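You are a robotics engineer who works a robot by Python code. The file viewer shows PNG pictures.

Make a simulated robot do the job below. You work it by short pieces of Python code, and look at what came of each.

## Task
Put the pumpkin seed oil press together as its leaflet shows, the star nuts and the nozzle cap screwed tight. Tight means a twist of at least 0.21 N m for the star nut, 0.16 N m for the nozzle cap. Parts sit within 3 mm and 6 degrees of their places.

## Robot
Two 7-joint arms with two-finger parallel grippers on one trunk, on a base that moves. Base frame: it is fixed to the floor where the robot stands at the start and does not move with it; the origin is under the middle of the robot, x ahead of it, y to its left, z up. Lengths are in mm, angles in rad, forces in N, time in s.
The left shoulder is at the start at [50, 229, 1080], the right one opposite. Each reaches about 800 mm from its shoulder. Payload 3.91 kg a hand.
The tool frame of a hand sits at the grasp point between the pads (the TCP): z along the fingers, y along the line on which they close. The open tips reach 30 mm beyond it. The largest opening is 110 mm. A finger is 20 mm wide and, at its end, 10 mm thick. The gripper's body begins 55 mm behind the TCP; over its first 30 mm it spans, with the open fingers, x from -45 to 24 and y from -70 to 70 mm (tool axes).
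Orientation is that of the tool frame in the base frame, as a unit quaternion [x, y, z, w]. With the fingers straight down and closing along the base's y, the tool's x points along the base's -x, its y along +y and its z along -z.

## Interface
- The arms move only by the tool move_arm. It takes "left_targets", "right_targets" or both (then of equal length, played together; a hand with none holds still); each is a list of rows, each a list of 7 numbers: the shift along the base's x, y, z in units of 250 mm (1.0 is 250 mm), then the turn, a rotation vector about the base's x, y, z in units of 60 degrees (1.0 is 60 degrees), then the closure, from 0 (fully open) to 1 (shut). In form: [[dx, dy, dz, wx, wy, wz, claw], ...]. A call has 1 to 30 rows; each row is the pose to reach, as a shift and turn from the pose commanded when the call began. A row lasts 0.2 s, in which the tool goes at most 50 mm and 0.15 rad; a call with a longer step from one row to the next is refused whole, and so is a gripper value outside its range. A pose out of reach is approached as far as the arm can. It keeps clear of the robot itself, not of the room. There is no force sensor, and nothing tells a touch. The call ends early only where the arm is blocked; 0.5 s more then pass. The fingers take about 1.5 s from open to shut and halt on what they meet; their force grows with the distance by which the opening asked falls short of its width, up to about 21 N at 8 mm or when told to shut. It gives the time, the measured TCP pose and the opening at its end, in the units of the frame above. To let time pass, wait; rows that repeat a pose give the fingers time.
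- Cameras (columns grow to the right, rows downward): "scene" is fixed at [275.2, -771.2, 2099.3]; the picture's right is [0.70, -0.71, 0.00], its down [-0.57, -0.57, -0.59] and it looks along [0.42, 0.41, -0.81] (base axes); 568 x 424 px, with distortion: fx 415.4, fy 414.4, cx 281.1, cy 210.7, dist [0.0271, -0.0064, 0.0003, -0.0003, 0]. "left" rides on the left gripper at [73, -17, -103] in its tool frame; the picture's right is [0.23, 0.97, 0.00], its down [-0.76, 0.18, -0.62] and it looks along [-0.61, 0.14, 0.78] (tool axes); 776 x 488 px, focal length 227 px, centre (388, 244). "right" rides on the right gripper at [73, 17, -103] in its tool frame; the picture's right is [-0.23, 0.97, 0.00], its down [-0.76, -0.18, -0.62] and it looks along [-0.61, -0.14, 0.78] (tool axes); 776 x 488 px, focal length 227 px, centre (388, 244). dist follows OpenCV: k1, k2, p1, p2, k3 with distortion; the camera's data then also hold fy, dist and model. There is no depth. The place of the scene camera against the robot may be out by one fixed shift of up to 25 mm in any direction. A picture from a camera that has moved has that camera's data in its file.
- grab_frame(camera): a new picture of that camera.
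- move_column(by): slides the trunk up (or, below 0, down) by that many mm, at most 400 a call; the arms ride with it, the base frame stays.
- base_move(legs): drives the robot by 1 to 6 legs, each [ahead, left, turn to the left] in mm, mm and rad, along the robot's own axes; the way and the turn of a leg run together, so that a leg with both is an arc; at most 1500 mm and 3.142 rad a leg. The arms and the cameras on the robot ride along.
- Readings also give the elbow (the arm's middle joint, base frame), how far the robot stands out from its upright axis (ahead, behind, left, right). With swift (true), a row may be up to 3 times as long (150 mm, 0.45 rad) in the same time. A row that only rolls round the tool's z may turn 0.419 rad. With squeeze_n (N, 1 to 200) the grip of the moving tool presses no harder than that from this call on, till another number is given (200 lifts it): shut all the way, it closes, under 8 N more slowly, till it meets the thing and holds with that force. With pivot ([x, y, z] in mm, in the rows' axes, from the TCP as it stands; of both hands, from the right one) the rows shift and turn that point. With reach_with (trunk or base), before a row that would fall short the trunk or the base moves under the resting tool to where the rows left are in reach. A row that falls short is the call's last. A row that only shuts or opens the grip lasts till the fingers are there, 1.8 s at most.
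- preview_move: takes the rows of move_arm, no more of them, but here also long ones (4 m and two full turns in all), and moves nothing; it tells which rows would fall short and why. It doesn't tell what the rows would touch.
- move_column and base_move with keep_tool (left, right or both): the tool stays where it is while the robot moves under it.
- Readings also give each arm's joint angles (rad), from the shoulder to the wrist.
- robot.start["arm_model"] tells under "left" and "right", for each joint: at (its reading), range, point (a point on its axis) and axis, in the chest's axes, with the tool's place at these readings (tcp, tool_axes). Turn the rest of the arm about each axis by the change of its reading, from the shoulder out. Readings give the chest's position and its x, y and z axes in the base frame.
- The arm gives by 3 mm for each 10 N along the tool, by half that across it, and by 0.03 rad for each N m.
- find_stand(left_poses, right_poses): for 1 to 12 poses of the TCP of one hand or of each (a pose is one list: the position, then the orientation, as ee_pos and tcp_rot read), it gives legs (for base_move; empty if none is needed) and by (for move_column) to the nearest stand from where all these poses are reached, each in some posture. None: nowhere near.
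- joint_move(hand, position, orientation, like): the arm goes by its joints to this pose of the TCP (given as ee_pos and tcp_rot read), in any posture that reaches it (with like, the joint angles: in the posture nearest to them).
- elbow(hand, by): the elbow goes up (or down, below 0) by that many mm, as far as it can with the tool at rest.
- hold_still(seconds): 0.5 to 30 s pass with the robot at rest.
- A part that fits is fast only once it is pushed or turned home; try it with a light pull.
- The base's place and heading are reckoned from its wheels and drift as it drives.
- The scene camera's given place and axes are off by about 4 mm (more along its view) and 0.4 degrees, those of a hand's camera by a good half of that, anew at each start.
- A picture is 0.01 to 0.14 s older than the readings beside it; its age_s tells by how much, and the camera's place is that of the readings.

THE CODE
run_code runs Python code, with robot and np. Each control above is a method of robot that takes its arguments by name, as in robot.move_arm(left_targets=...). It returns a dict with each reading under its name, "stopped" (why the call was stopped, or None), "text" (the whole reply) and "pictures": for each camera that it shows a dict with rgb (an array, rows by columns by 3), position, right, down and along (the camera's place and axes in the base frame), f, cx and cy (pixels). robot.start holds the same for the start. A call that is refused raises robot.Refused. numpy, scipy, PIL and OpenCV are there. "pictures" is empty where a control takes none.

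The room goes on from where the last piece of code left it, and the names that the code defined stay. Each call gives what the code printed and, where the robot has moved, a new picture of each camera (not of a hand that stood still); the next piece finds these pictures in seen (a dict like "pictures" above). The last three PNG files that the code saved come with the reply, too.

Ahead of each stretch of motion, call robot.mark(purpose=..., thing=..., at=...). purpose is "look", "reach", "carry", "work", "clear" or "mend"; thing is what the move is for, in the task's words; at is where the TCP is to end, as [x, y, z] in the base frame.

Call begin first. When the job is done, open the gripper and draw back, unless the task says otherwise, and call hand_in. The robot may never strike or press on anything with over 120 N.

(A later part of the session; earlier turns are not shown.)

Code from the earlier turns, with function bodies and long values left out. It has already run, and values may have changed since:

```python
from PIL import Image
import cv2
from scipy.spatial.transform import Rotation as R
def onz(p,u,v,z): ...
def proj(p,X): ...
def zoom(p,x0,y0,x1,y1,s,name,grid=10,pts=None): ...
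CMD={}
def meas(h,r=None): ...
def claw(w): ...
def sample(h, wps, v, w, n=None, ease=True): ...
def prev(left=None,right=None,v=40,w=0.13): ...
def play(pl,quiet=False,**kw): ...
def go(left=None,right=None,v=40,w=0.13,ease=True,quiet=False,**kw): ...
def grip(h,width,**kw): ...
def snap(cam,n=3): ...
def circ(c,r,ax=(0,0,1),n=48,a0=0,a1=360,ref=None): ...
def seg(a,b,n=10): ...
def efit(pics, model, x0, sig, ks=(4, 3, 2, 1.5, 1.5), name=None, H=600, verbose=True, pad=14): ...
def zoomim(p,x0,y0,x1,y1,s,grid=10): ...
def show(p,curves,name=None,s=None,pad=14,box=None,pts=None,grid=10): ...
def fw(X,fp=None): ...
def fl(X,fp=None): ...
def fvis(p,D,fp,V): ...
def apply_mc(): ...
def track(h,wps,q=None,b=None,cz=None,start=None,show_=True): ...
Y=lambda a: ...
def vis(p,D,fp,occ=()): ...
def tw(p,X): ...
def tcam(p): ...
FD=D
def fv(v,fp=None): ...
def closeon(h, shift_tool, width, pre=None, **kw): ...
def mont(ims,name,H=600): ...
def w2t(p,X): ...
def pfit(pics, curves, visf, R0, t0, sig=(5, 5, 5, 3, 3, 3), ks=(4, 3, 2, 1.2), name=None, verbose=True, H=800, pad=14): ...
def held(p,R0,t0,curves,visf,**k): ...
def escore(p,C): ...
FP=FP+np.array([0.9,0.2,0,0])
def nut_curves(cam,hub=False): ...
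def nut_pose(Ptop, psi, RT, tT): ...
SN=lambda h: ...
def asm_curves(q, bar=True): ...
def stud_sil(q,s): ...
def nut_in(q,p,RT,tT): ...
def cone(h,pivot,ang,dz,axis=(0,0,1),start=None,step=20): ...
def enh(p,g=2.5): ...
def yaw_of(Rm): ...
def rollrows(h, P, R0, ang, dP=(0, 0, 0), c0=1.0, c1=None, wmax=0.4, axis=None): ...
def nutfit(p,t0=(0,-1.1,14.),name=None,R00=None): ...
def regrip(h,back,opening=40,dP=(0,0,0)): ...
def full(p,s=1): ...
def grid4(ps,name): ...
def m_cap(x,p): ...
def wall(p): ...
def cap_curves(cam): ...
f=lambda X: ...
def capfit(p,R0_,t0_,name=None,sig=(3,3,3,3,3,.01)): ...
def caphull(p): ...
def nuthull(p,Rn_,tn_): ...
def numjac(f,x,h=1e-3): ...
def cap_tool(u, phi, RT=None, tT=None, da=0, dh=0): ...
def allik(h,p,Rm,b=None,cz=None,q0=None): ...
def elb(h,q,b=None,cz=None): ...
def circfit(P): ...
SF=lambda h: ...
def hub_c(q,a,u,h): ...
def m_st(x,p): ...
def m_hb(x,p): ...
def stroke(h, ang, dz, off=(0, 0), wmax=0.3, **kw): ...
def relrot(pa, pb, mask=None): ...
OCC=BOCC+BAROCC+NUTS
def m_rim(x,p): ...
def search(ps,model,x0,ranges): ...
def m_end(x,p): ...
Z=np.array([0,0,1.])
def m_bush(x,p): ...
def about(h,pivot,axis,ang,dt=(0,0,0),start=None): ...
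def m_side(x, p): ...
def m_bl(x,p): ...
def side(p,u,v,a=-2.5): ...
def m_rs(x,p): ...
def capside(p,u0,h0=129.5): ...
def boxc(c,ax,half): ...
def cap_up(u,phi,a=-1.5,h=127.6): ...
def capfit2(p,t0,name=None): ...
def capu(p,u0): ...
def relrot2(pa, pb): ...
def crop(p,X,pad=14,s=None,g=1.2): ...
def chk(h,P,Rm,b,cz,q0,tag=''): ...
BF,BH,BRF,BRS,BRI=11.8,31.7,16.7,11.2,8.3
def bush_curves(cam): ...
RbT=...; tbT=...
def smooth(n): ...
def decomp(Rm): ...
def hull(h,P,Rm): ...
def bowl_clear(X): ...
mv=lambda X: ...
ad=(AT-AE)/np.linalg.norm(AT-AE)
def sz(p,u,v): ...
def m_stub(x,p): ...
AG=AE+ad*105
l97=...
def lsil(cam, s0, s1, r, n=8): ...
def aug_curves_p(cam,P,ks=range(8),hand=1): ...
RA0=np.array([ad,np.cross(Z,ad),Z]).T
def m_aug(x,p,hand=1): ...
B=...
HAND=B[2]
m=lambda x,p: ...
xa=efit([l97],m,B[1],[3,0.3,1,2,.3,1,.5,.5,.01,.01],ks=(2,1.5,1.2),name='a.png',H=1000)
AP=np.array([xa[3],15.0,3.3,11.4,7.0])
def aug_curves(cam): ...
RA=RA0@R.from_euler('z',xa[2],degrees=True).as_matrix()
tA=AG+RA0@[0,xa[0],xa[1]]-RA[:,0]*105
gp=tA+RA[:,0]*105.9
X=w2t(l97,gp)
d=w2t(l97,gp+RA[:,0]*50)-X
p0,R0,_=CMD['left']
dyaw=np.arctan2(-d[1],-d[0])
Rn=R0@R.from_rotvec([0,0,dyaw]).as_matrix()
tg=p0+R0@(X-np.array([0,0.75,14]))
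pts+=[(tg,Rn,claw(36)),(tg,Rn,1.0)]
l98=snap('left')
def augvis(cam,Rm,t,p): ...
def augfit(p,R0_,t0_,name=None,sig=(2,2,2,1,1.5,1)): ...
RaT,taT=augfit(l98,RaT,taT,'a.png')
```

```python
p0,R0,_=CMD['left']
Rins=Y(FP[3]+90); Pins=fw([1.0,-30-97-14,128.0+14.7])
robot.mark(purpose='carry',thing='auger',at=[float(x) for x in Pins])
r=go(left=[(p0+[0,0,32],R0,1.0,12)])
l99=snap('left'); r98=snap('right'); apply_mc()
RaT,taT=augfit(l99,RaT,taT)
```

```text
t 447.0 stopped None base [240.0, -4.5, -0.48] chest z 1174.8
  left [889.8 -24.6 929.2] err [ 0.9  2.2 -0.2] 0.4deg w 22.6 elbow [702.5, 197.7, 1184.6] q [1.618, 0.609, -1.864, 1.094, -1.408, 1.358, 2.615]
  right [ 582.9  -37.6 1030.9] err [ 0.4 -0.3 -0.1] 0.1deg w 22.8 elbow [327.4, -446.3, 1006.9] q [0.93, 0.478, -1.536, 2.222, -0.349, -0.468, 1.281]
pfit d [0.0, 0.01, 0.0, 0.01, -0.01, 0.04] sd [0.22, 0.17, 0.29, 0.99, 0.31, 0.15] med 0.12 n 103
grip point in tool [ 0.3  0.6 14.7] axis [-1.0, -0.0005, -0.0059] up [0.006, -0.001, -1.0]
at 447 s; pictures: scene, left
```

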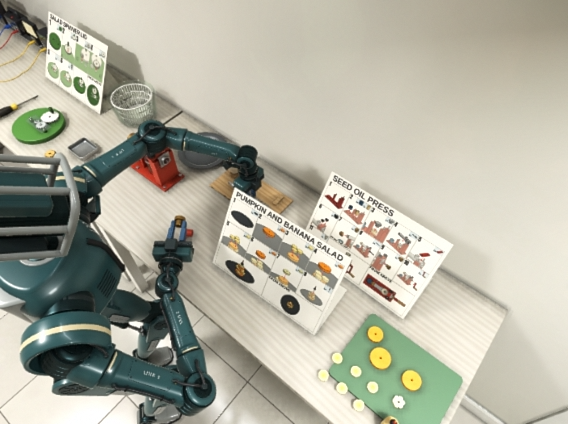

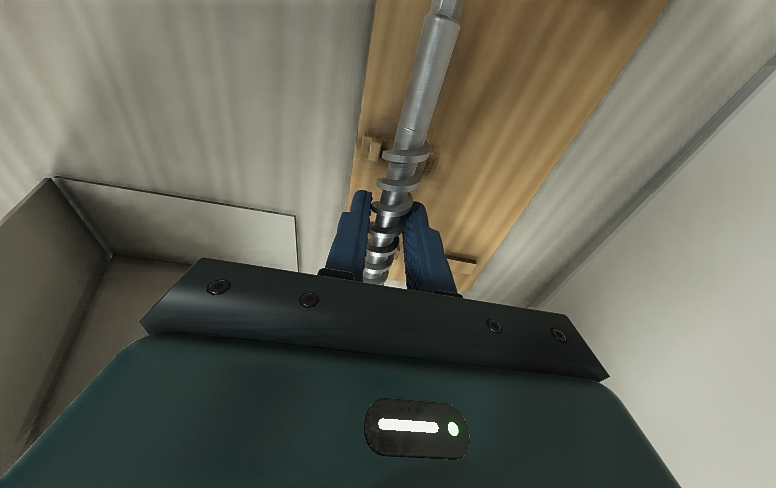

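```python
wl=[(np.array([884,15,985.]),Y(270),1.0,26),(np.array([868,55,1005.]),Y(245),1.0),(np.array([830,98,1007.]),Y(195),1.0),(np.array([785,135,1002.]),Y(130),1.0),(Pins,Rins,1.0)]
track('left',wl)
r=prev(left=wl,w=0.12)
if 'short' not in r['text']:
    r=go(left=wl,w=0.12)
    l100=snap('left'); r99=snap('right'); apply_mc()
    RaT,taT=augfit(l100,RaT,taT)
    zoom(enh(r99,1.2),320,20,500,130,8,'a.png')
```

```text
left [884.  15. 985.] [1.73, 0.76, -1.85, 1.24, -1.41, 1.45, 2.51] err 0.0 elbow [ 691.4  243.6 1207.4]
left [ 868.   55. 1005.] [1.78, 0.9, -1.84, 1.4, -1.42, 1.5, 2.08] err 0.0 elbow [ 677.5  286.9 1213.4]
left [ 830.   98. 1007.] [1.81, 1.09, -1.82, 1.63, -1.46, 1.53, 1.26] err 0.0 elbow [ 651.6  339.9 1207.9]
left [ 785.  135. 1002.] [1.82, 1.28, -1.81, 1.86, -1.5, 1.55, 0.18] err 0.0 elbow [ 618.2  385.2 1197. ]
left [762.3 160.1 997. ] [1.83, 1.39, -1.81, 1.96, -1.53, 1.56, -0.43] err 0.0 elbow [ 594.1  409.4 1188.9]
31 rows: every row is in reach
t 453.8 stopped None base [240.0, -4.5, -0.48] chest z 1179.8
  left [764.  160.6 997. ] err [1.7 0.5 0. ] 0.2deg w 22.6 elbow [595.9, 411.9, 1188.3] q [1.735, 1.388, -1.728, 1.963, -1.541, 1.566, -0.419]
  right [ 582.9  -37.6 1030.8] err [ 0.4 -0.3 -0.2] 0.3deg w 22.8 elbow [324.4, -444.5, 1006.4] q [0.911, 0.48, -1.532, 2.213, -0.365, -0.456, 1.279]
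pfit d [-0.0, 0.02, -0.06, 0.02, 0.03, 0.01] sd [0.22, 0.16, 0.31, 0.99, 0.31, 0.15] med 0.12 n 97
grip point in tool [ 0.3  0.6 14.8] axis [-1.0, -0.0004, -0.0054] up [0.005, -0.001, -1.0]
at 454 s; pictures: scene, left, a.png
```

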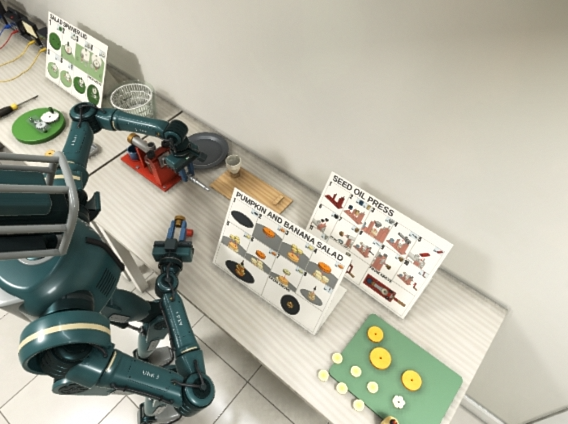

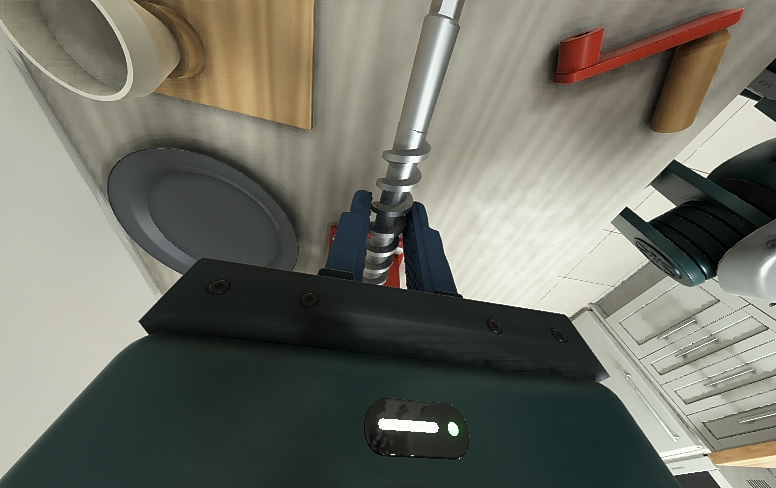

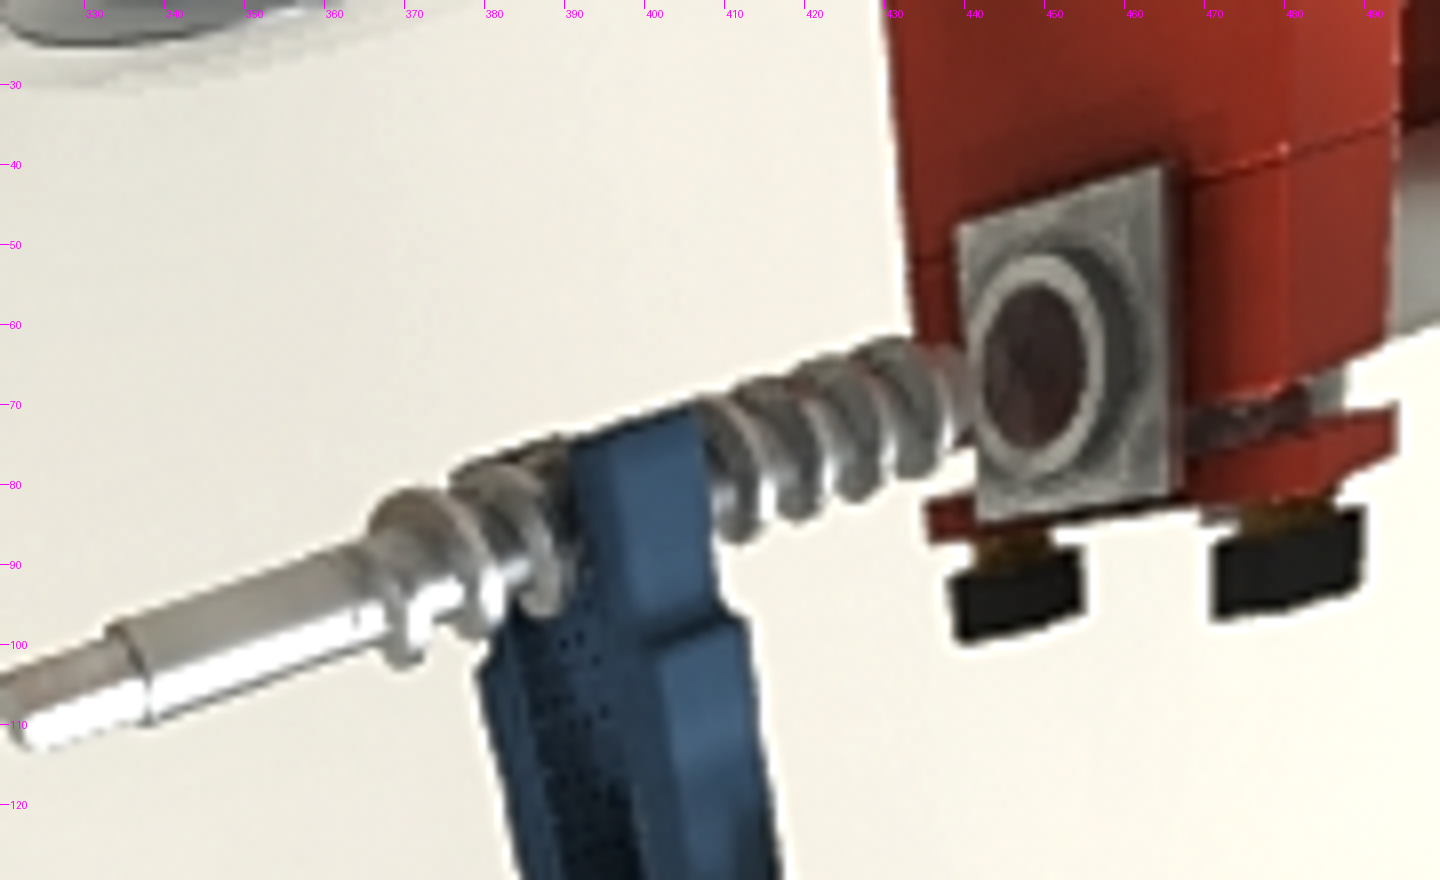

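```python
xs=efit([r99],m_stub,[1.0,-30,128.2,12.5,16.85],[2,0.01,2,.05,.05],ks=(2,1.5,1.2))
Rw=l100['tR']@RaT; tw_=tw(l100,taT-[0,0.75,0])
print('kinematic: tip',fl(tw_+Rw[:,0]*200),'hex end',fl(tw_))
c=np.array([105.9,0,0]); cur=lambda cam:[x-c for x in aug_curves(cam+c)]
def vf(cam,Rm,t,p):
    out=[]
    for x in cur(cam):
        uv=proj(p,x@Rm.T+t); out.append((uv[:,0]<388)|(uv[:,0]>409))
    return out
R1,t1=pfit([r99],cur,vf,Rw,tw_+Rw@c,sig=(2,2,2,.5,.5,.5),ks=(3,2,1.2),name='a.png',H=420)
print('seen: tip',fl(t1+R1[:,0]*94),'grip',fl(t1),'hex end',fl(t1-R1[:,0]*105.9))
V=vis(l100,FD,FP,OCC)
show(enh(l100,1.3),fvis(l100,FD,FP,V),'b.png',box=(315,205,435,300),s=9)
```

```text
fit [0.93, -30.0, 128.15, 12.51, 16.85] sd [0.19, 0.01, 0.15, 0.05, 0.05] med px [0.12] [45]
kinematic: tip [  2.8 -46.9 128.4] hex end [   2.9 -246.9  127.3]
pfit d [-0.42, 1.27, -0.84, 0.0, 0.13, 0.32] sd [1.06, 1.24, 0.14, 0.5, 0.11, 0.3] med 0.22 n 125
seen: tip [  1.  -47.4 127.4] grip [   1.6 -141.4  127.1] hex end [   2.2 -247.3  126.7]
at 454 s; pictures: a.png, b.png
```

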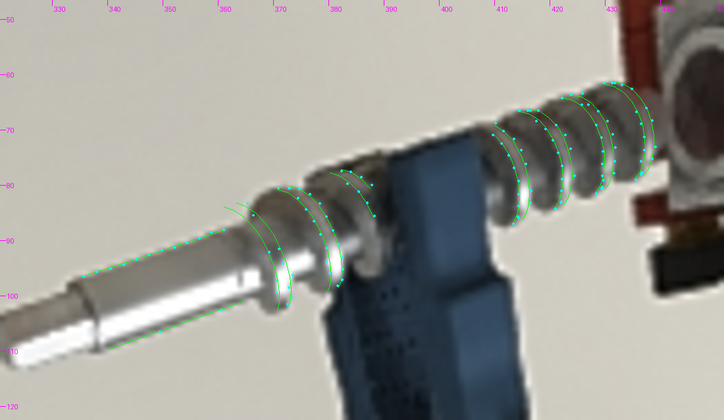

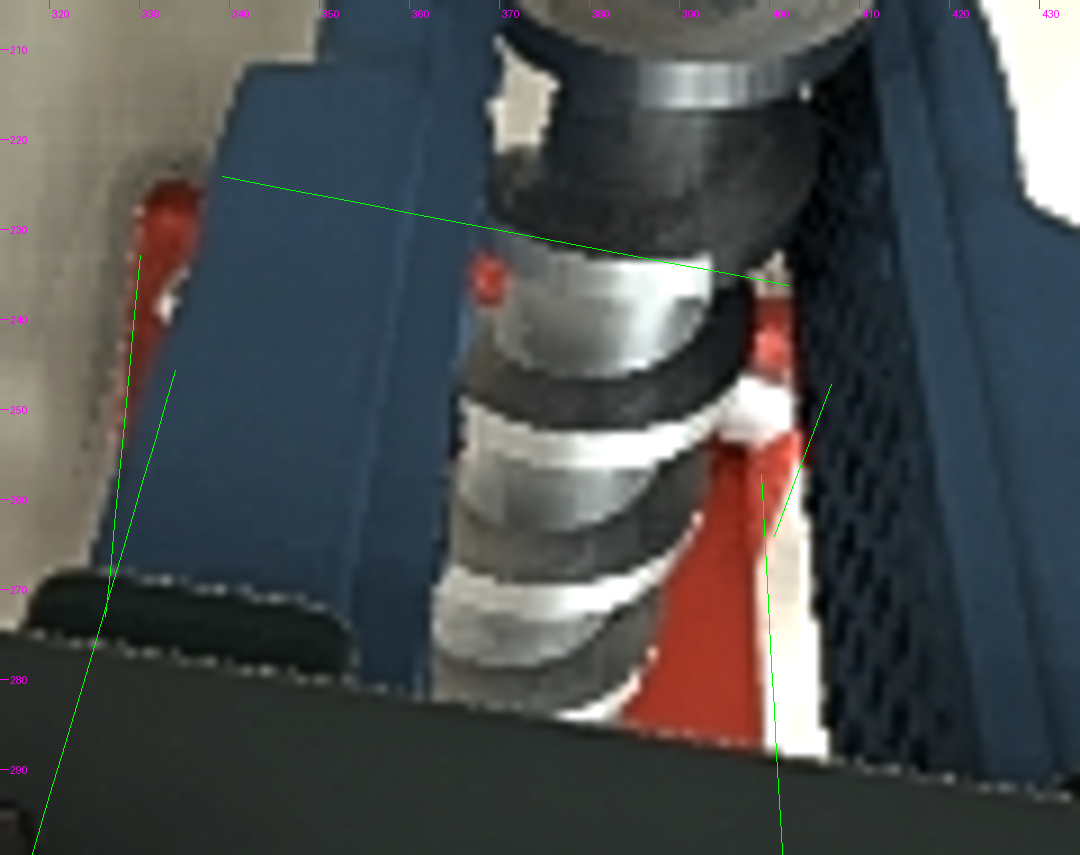

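```python
UB=fv([-0.015,1,0.005]); UB/=np.linalg.norm(UB)
p0,R0,_=CMD['left']
p1,R1_=about('left',p0,Z,0.7,dt=fv([0.9,0,0.7]))
r=go(left=[(p1+UB*6,R1_,1.0,6),(p1+UB*34,R1_,1.0,8)])
l101=snap('left'); r100=snap('right'); apply_mc()
RaT,taT=augfit(l101,RaT,taT)
print('err in frame',R.from_euler('z',-FP[3],degrees=True).apply(meas('left')[0]-CMD['left'][0]))
zoom(enh(r100,1.2),340,20,500,130,8,'a.png')
```

```text
t 455.5 stopped None base [240.0, -4.5, -0.48] chest z 1179.8
  left [760.9 195.  998.1] err [1.6 1.  0.2] 0.3deg w 22.6 elbow [575.7, 430.0, 1183.2] q [1.733, 1.489, -1.714, 1.979, -1.552, 1.578, -0.492]
  right [ 582.7  -37.5 1030.9] err [ 0.2 -0.2 -0.1] 0.2deg w 22.8 elbow [324.4, -444.5, 1006.4] q [0.911, 0.48, -1.532, 2.213, -0.365, -0.456, 1.279]
pfit d [0.04, -0.03, -0.02, -0.05, -0.11, 0.02] sd [0.22, 0.17, 0.3, 0.99, 0.3, 0.14] med 0.11 n 97
grip point in tool [ 0.3  0.6 14.8] axis [-1.0, 0.0, -0.0073] up [0.007, 0.0, -1.0]
err in frame [1.7 0.9 0.2]
at 455 s; pictures: scene, left, a.png
```

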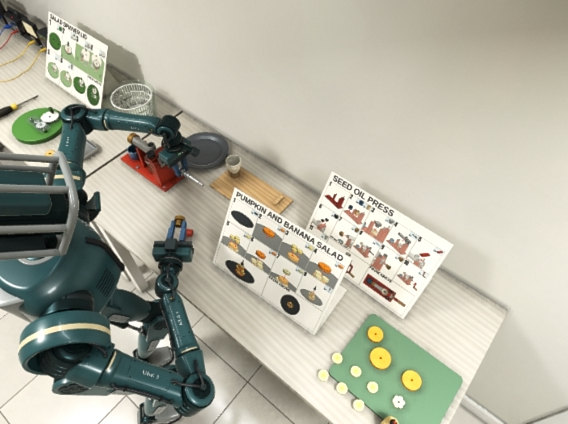

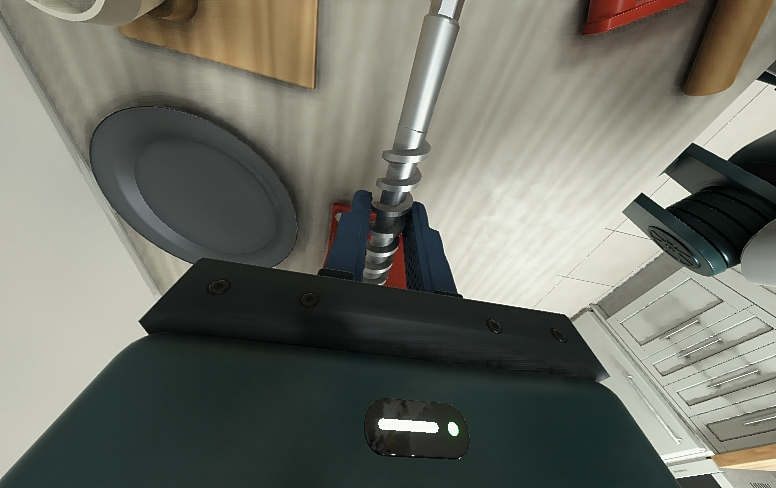

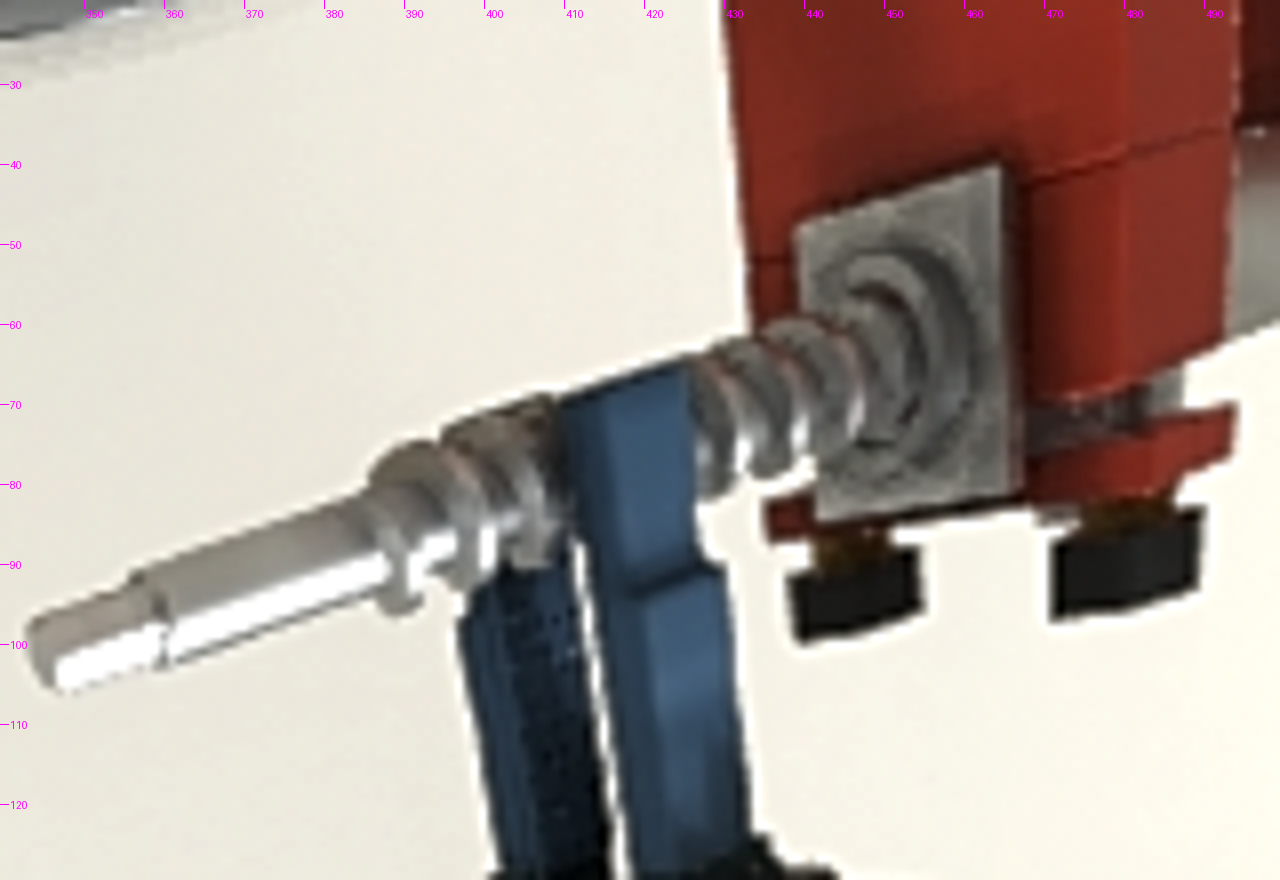

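```python
p0,R0,_=CMD['left']
r=go(left=[(p0+UB*63,R0,1.0,12)])
l102=snap('left'); r101=snap('right'); apply_mc()
RaT,taT=augfit(l102,RaT,taT)
e=R.from_euler('z',-FP[3],degrees=True).apply(meas('left')[0]-CMD['left'][0]); print('err in frame',e)
ims=[zoomim(enh(r101,1.2),370,20,500,130,7)]
if abs(e[1]-0.8)<2 and not r['stopped']:
    grip('left',34)
    p0,R0,c=CMD['left']
    r=go(left=[(p0-UB*92.4,R0,claw(32),28)])
    l103=snap('left'); r102=snap('right'); apply_mc()
    ims.append(zoomim(enh(r102,1.2),370,20,500,130,7))
mont(ims,'a.png',700)
```

```text
t 457.3 stopped None base [240.0, -4.5, -0.48] chest z 1179.8
  left [752.6 257.2 998.5] err [0.5 0.7 0.3] 0.4deg w 22.6 elbow [525.1, 458.0, 1176.1] q [1.721, 1.665, -1.684, 1.979, -1.569, 1.604, -0.667]
  right [ 582.8  -37.5 1030.8] err [ 0.3 -0.2 -0.2] 0.2deg w 22.8 elbow [324.4, -444.5, 1006.4] q [0.911, 0.48, -1.532, 2.213, -0.365, -0.456, 1.279]
pfit d [0.24, -0.14, 0.1, 0.02, -0.68, -0.06] sd [0.22, 0.22, 0.32, 0.99, 0.39, 0.18] med 0.12 n 86
grip point in tool [ 0.   0.5 14.7] axis [-0.9998, -0.001, -0.0192] up [0.019, -0.0, -1.0]
err in frame [0.5 0.6 0.3]
t 457.9 stopped None base [240.0, -4.5, -0.48] chest z 1179.9
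  left [752.7 257.2 998.5] err [0.6 0.7 0.3] 0.4deg w 34.3 elbow [529.1, 460.0, 1176.7] q [1.721, 1.663, -1.684, 1.977, -1.569, 1.604, -0.668]
  right [ 582.6  -37.5 1030.9] err [ 0.1 -0.2 -0.1] 0.1deg w 22.8 elbow [324.4, -444.5, 1006.4] q [0.911, 0.48, -1.532, 2.213, -0.365, -0.456, 1.279]
t 460.1 stopped None base [240.0, -4.5, -0.48] chest z 1179.8
  left [762.7 167.2 997. ] err [ 0.   2.4 -0.7] 0.2deg w 32.4 elbow [595.6, 417.0, 1183.5] q [1.679, 1.412, -1.663, 1.97, -1.552, 1.574, -0.422]
  right [ 582.6  -37.5 1030.9] err [ 0.1 -0.2 -0.1] 0.2deg w 22.8 elbow [324.4, -444.5, 1006.4] q [0.911, 0.48, -1.532, 2.213, -0.365, -0.456, 1.279]
at 460 s; pictures: scene, left, a.png
```

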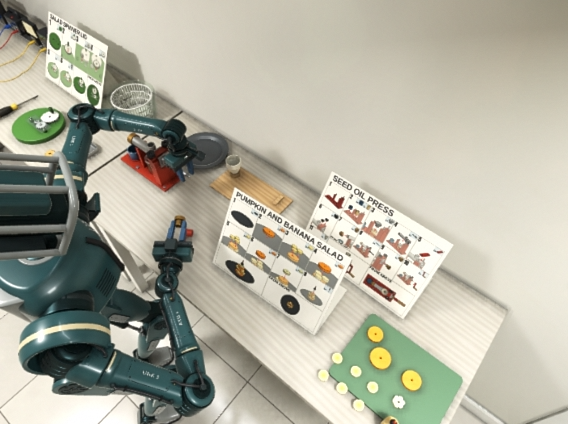

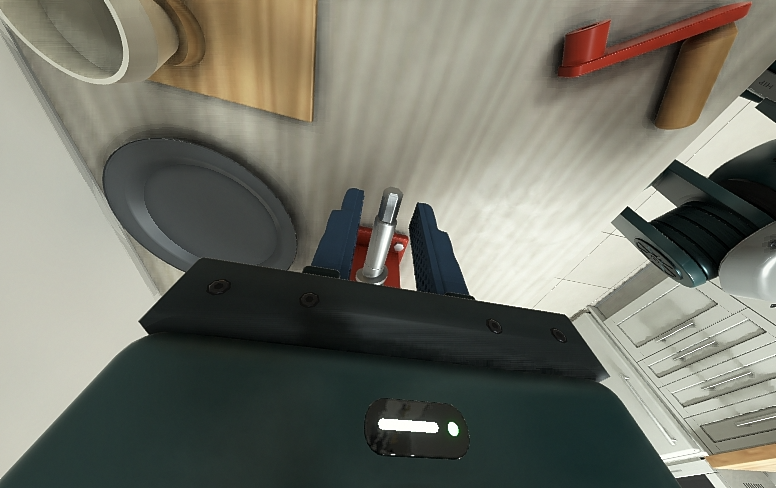

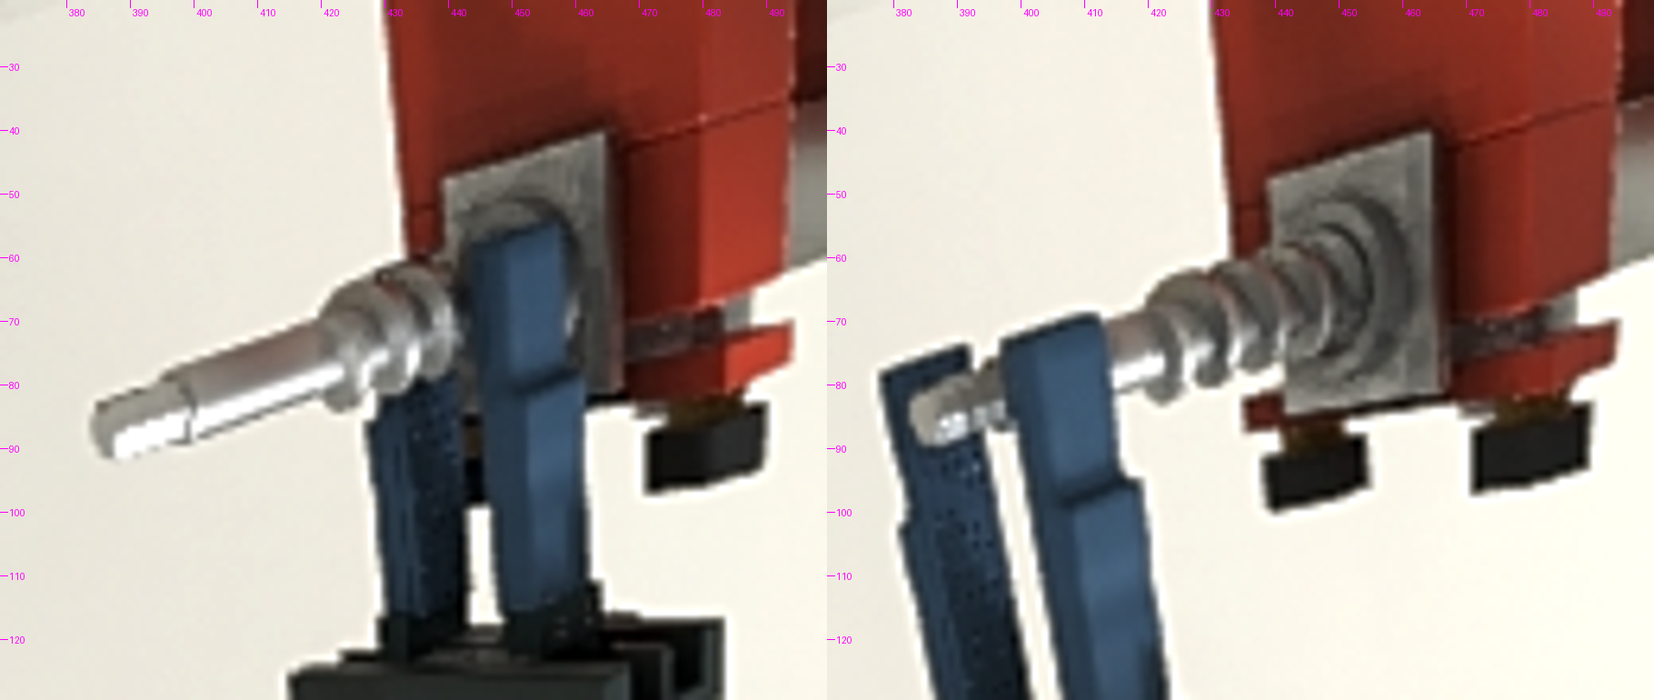

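```python
def hexpts(s,rh,roll=0):
    th=np.radians(np.arange(0,361,60)+30+roll); return np.c_[np.full(7,s),rh*np.sin(th),rh*np.cos(th)]
def m_rear(x,p):
    # tool frame: step centre, direction, hex
    sx,sy,sz,yaw,pit,rs,rh,Lh,roll=x
    Rm=np.array([[-1,0,0],[0,1,0],[0,0,-1.]])@R.from_euler('zy',[yaw,pit],degrees=True).as_matrix(); t=np.array([sx,sy,sz]); cam=(p['position']-t)@Rm
    H0=hexpts(-Lh+1,rh,roll); H1=hexpts(-1,rh,roll)
    out=lsil(cam,3,36,rs,10)+[circ([0.5,0,0],rs,(1,0,0),n=10,a0=-60,a1=60,ref=(0,0,1))]+[seg(H0[i],H1[i],6) for i in (0,1,4,5)]
    E=hexpts(-Lh,rh,roll); out+=[seg(E[i]*.8+E[i+1]*.2,E[i]*.2+E[i+1]*.8,4) for i in (1,2,3)]
    return [c@Rm.T+t for c in out]
q=tcam(l103); q.pop('mask',None)
x0=search([q],m_rear,[-3,0.75,16,0,0,7,6,19,0],[np.arange(-4,4.1,1),np.arange(-3,3.1,.5)])
xr=efit([q],m_rear,x0,[3,2,1,1,0.3,0.02,.5,1.5,8],ks=(2,1.5,1.2),name='a.png',H=900)
```

```text
fit [0.87, 0.09, 16.15, 0.21, 0.01, 7.0, 5.68, 18.31, -0.79] sd [0.56, 0.12, 0.81, 0.19, 0.3, 0.02, 0.09, 0.27, 1.42] med px [0.2] [62]
at 460 s; pictures: a.png
```

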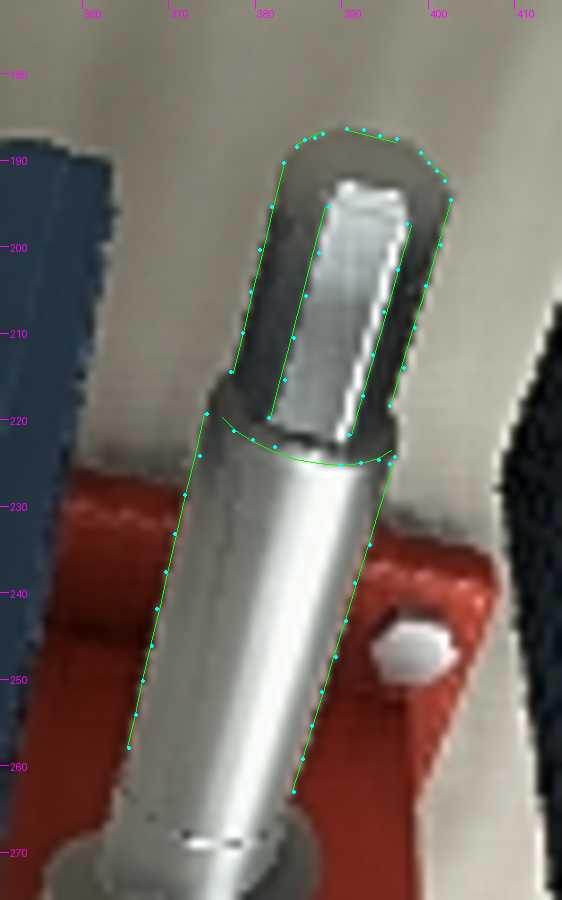

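```python
robot.mark(purpose='work',thing='auger',at=[float(x) for x in CMD['left'][0]+UB*93])
closeon('left',[2.5,-0.6,0],0)
p0,R0,_=CMD['left']
r=go(left=[(p0+UB*84+[0,0,0.8],R0,1.0,14)])
l104=snap('left'); r103=snap('right'); apply_mc()
def ferr(h='left'): return R.from_euler('z',-FP[3],degrees=True).apply(meas(h)[0]-CMD[h][0])
print('err in frame',ferr(),'TCP',fl(meas('left')[0]))
mont([zoomim(enh(r103,1.2),400,20,500,130,7),zoomim(enh(l104,1.2),335,165,445,290,6.2)],'a.png',760)
```

```text
t 461.0 stopped None base [240.0, -4.5, -0.48] chest z 1179.8
  left [765.  165.1 997.5] err [ 1.5  2.8 -0.2] 0.2deg w 13.6 elbow [592.4, 414.7, 1186.1] q [1.677, 1.401, -1.662, 1.965, -1.55, 1.574, -0.419]
  right [ 582.5  -37.5 1030.9] err [ 0.  -0.2 -0.1] 0.3deg w 22.8 elbow [324.4, -444.5, 1006.4] q [0.911, 0.48, -1.532, 2.213, -0.365, -0.456, 1.279]
t 463.1 stopped None base [240.0, -4.5, -0.48] chest z 1179.8
  left [ 755.   246.9 1000.1] err [1.1 1.1 1.2] 0.2deg w 13.6 elbow [536.4, 450.1, 1181.6] q [1.663, 1.634, -1.627, 1.976, -1.562, 1.602, -0.639]
  right [ 582.5  -37.7 1030.9] err [ 0.  -0.4 -0.1] 0.3deg w 22.8 elbow [324.4, -444.5, 1006.4] q [0.911, 0.48, -1.532, 2.213, -0.365, -0.456, 1.279]
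err in frame [1.2 1.  1.2] TCP [  2.4 -53.9 145.8]
at 463 s; pictures: scene, left, a.png
```

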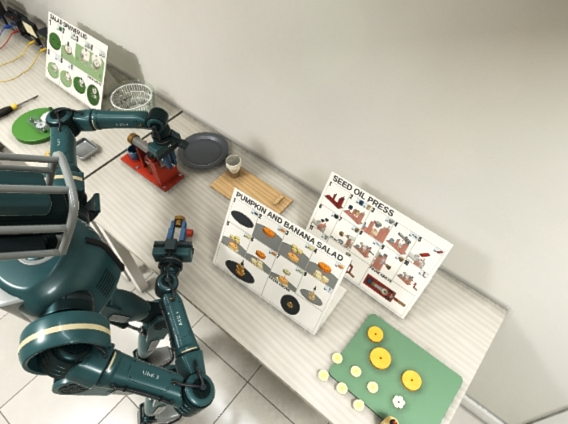

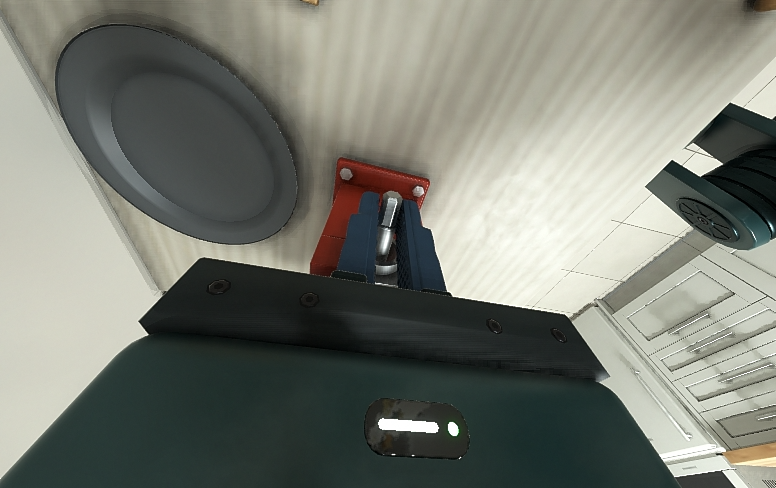

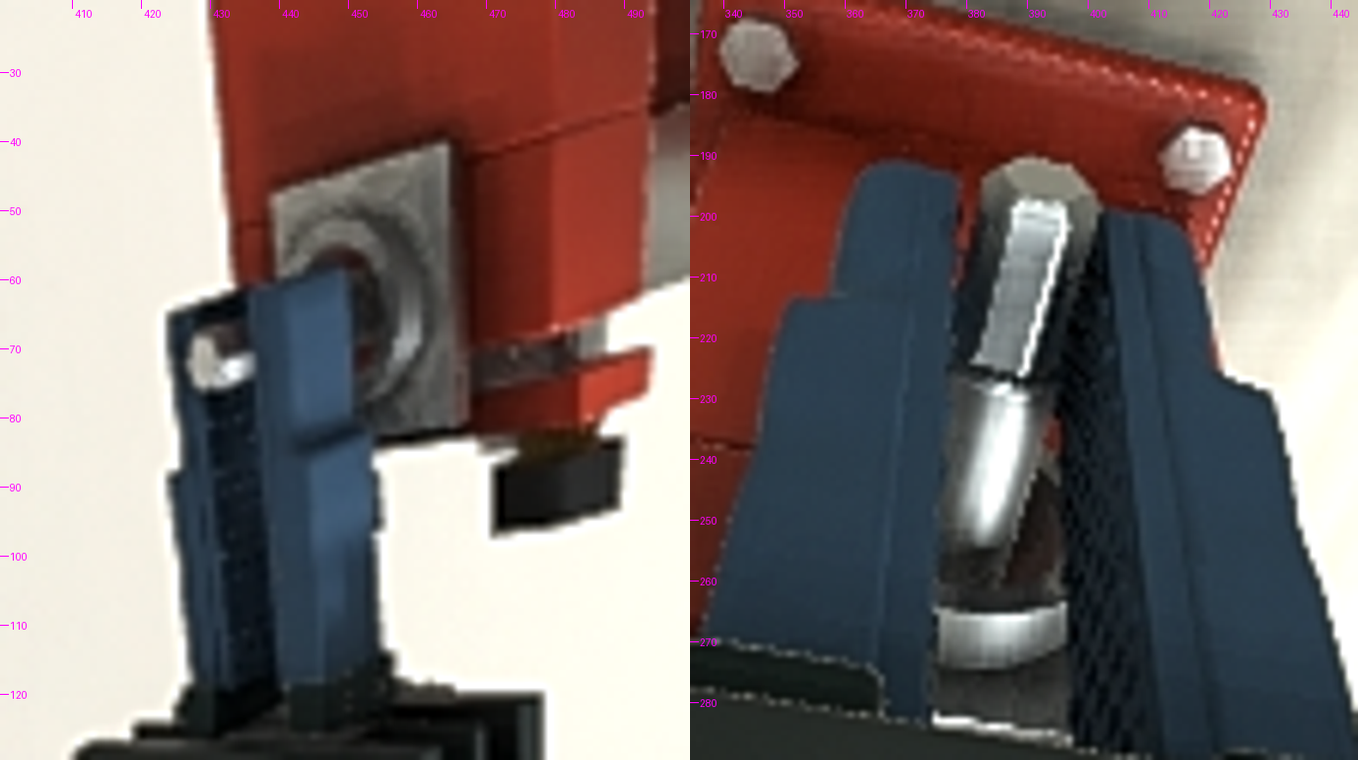

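```python
def track_patch(pa,pb,box):
    x0,y0,x1,y1=box
    g=lambda p:cv2.cvtColor(np.clip(p['rgb'],0,255).astype(np.uint8),cv2.COLOR_RGB2GRAY)
    pts=np.array([[[(x0+x1)/2,(y0+y1)/2]]],np.float32)
    p2,st,_=cv2.calcOpticalFlowPyrLK(g(pa),g(pb),pts,None,winSize=(x1-x0,y1-y0),maxLevel=1)
    return (p2-pts)[0,0]
def moved(pa,pb,X,d,half=9):
    # how far the hand went along d, from the shift of the fixed point X in its picture
    uv=proj(pa,np.array([X]))[0]; s=track_patch(pa,pb,(int(uv[0])-half,int(uv[1])-half,int(uv[0])+half,int(uv[1])+half))
    J=proj(pa,np.array([X-d]))[0]-uv; return float(s@J/(J@J))
p0,R0,_=CMD['left']
r=go(left=[(p0+UB*6,R0,1.0,3)])
l105=snap('left'); r104=snap('right'); apply_mc()
B1=onz(l104,346,173,866); B2=onz(l104,417,190,866)
print('err',ferr(),'went',moved(l104,l105,B1,UB),moved(l104,l105,B2,UB),'hex in hand',track_patch(l104,l105,(382,188,402,206)))
mont([zoomim(enh(r104,1.2),400,20,500,130,7),zoomim(enh(l105,1.2),335,165,445,290,6.2)],'a.png',760)
```

```text
t 464.1 stopped None base [240.0, -4.6, -0.48] chest z 1179.8
  left [755.2 250.9 999.4] err [ 1.9 -0.8  0.4] 0.2deg w 13.6 elbow [534.5, 455.3, 1178.6] q [1.662, 1.646, -1.625, 1.974, -1.562, 1.602, -0.651]
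  right [ 584.6  -38.5 1029.9] err [ 2.1 -1.2 -1.1] 0.1deg w 22.8 elbow [324.4, -444.5, 1006.4] q [0.911, 0.48, -1.532, 2.213, -0.365, -0.456, 1.279]
err [ 1.8 -1.   0.4] went 4.154029570999845 3.953634483463483 hex in hand [-0.1 -0. ]
at 464 s; pictures: scene, left, a.png
```

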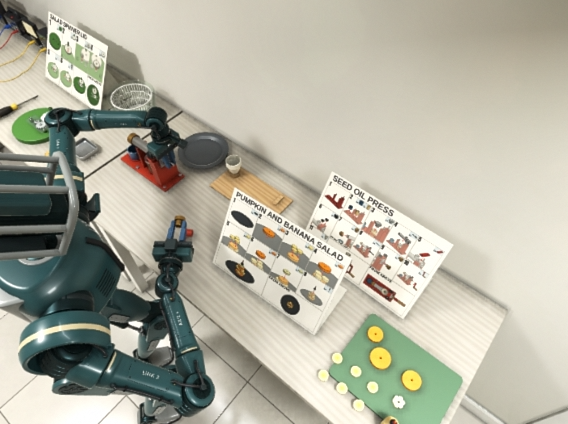

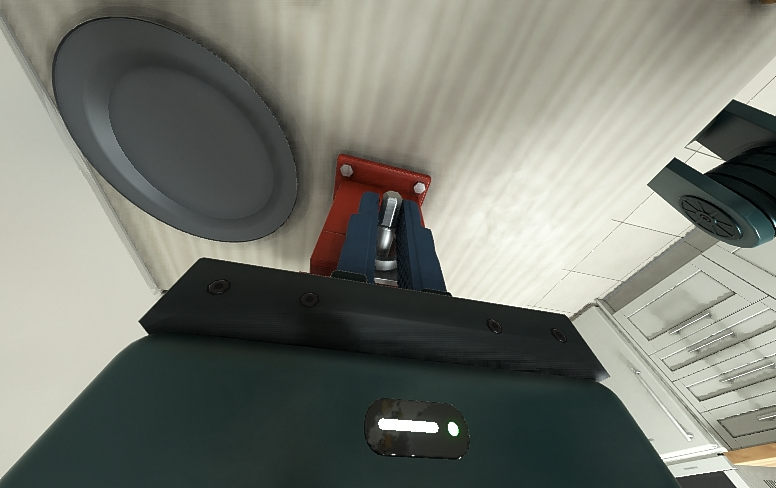

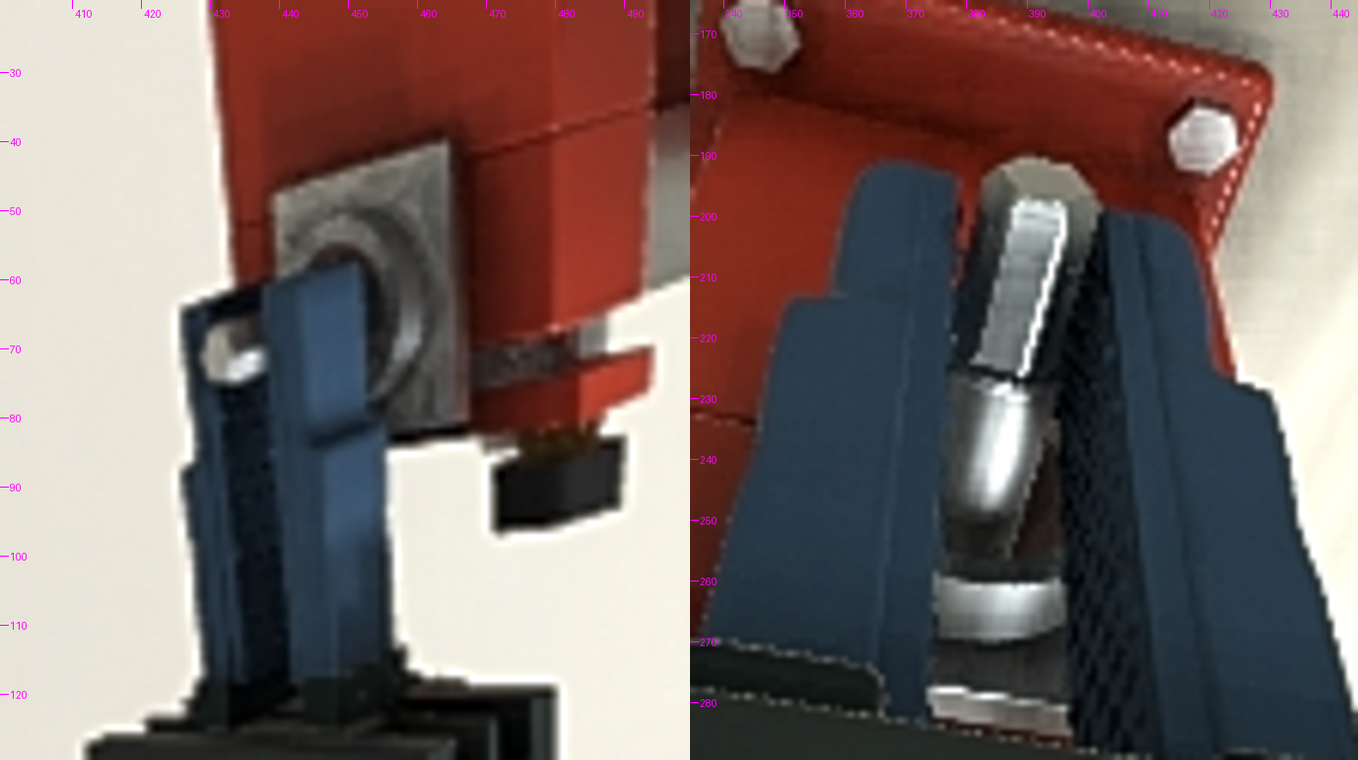

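```python
p0,R0,_=CMD['left']
r=go(left=[(p0+UB*1.8,R0,1.0,2)])
l106=snap('left'); r105=snap('right'); apply_mc()
print('err',ferr(),'went',moved(l105,l106,onz(l105,346.5,170,866),UB),moved(l105,l106,onz(l105,419,187.5,866),UB),'hex in hand',track_patch(l105,l106,(382,188,402,206)),'stub',track_patch(l105,l106,(376,255,396,275)),'hex from right',track_patch(r104,r105,(427,64,441,78)),'frame from right',track_patch(r104,r105,(457,33,473,49)))
```

```text
t 464.6 stopped None base [240.0, -4.6, -0.48] chest z 1179.7
  left [755.  251.  999.4] err [ 1.9 -2.5  0.4] 0.7deg w 13.6 elbow [531.0, 457.0, 1179.9] q [1.662, 1.649, -1.625, 1.976, -1.56, 1.599, -0.658]
  right [ 584.8  -38.9 1029.9] err [ 2.3 -1.6 -1.1] 0.1deg w 22.8 elbow [324.4, -444.5, 1006.4] q [0.911, 0.48, -1.532, 2.213, -0.365, -0.456, 1.279]
err [ 1.7 -2.7  0.4] went -0.6312900036843456 -0.33961882295022017 hex in hand [-0. -0.] stub [-0. -0.] hex from right [ 0.2 -0.1] frame from right [ 0.6 -0.2]
at 465 s; pictures: scene, right
```

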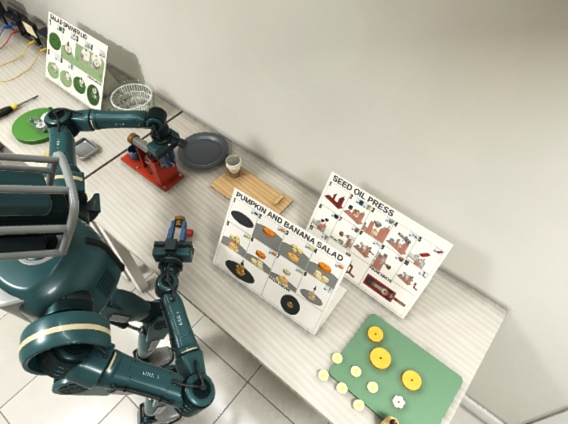

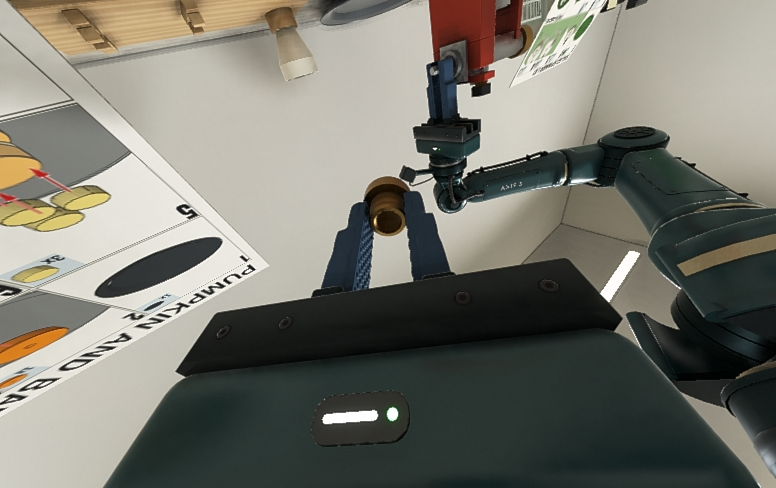

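```python
import inspect
l107=snap('left'); r107=snap('right'); s107=snap('scene'); apply_mc()
Image.fromarray(np.clip(l107['rgb'],0,255).astype(np.uint8)).resize((1552,976),Image.BICUBIC).save('a.png')
Image.fromarray(np.clip(r107['rgb'],0,255).astype(np.uint8)).resize((1552,976),Image.BICUBIC).save('b.png')
Image.fromarray(np.clip(s107['rgb'],0,255).astype(np.uint8)).resize((1704,1272),Image.BICUBIC).save('c.png')
print(BF,BH,BRF,BRS,BRI,tbT,RbT)
```

```text
11.8 31.7 16.7 11.2 8.3 [-0.7 -1.6 46. ] [[ 1. -0. -0.]
 [ 0. -1.  0.]
 [-0. -0. -1.]]
at 465 s; pictures: a.png, b.png, c.png
```

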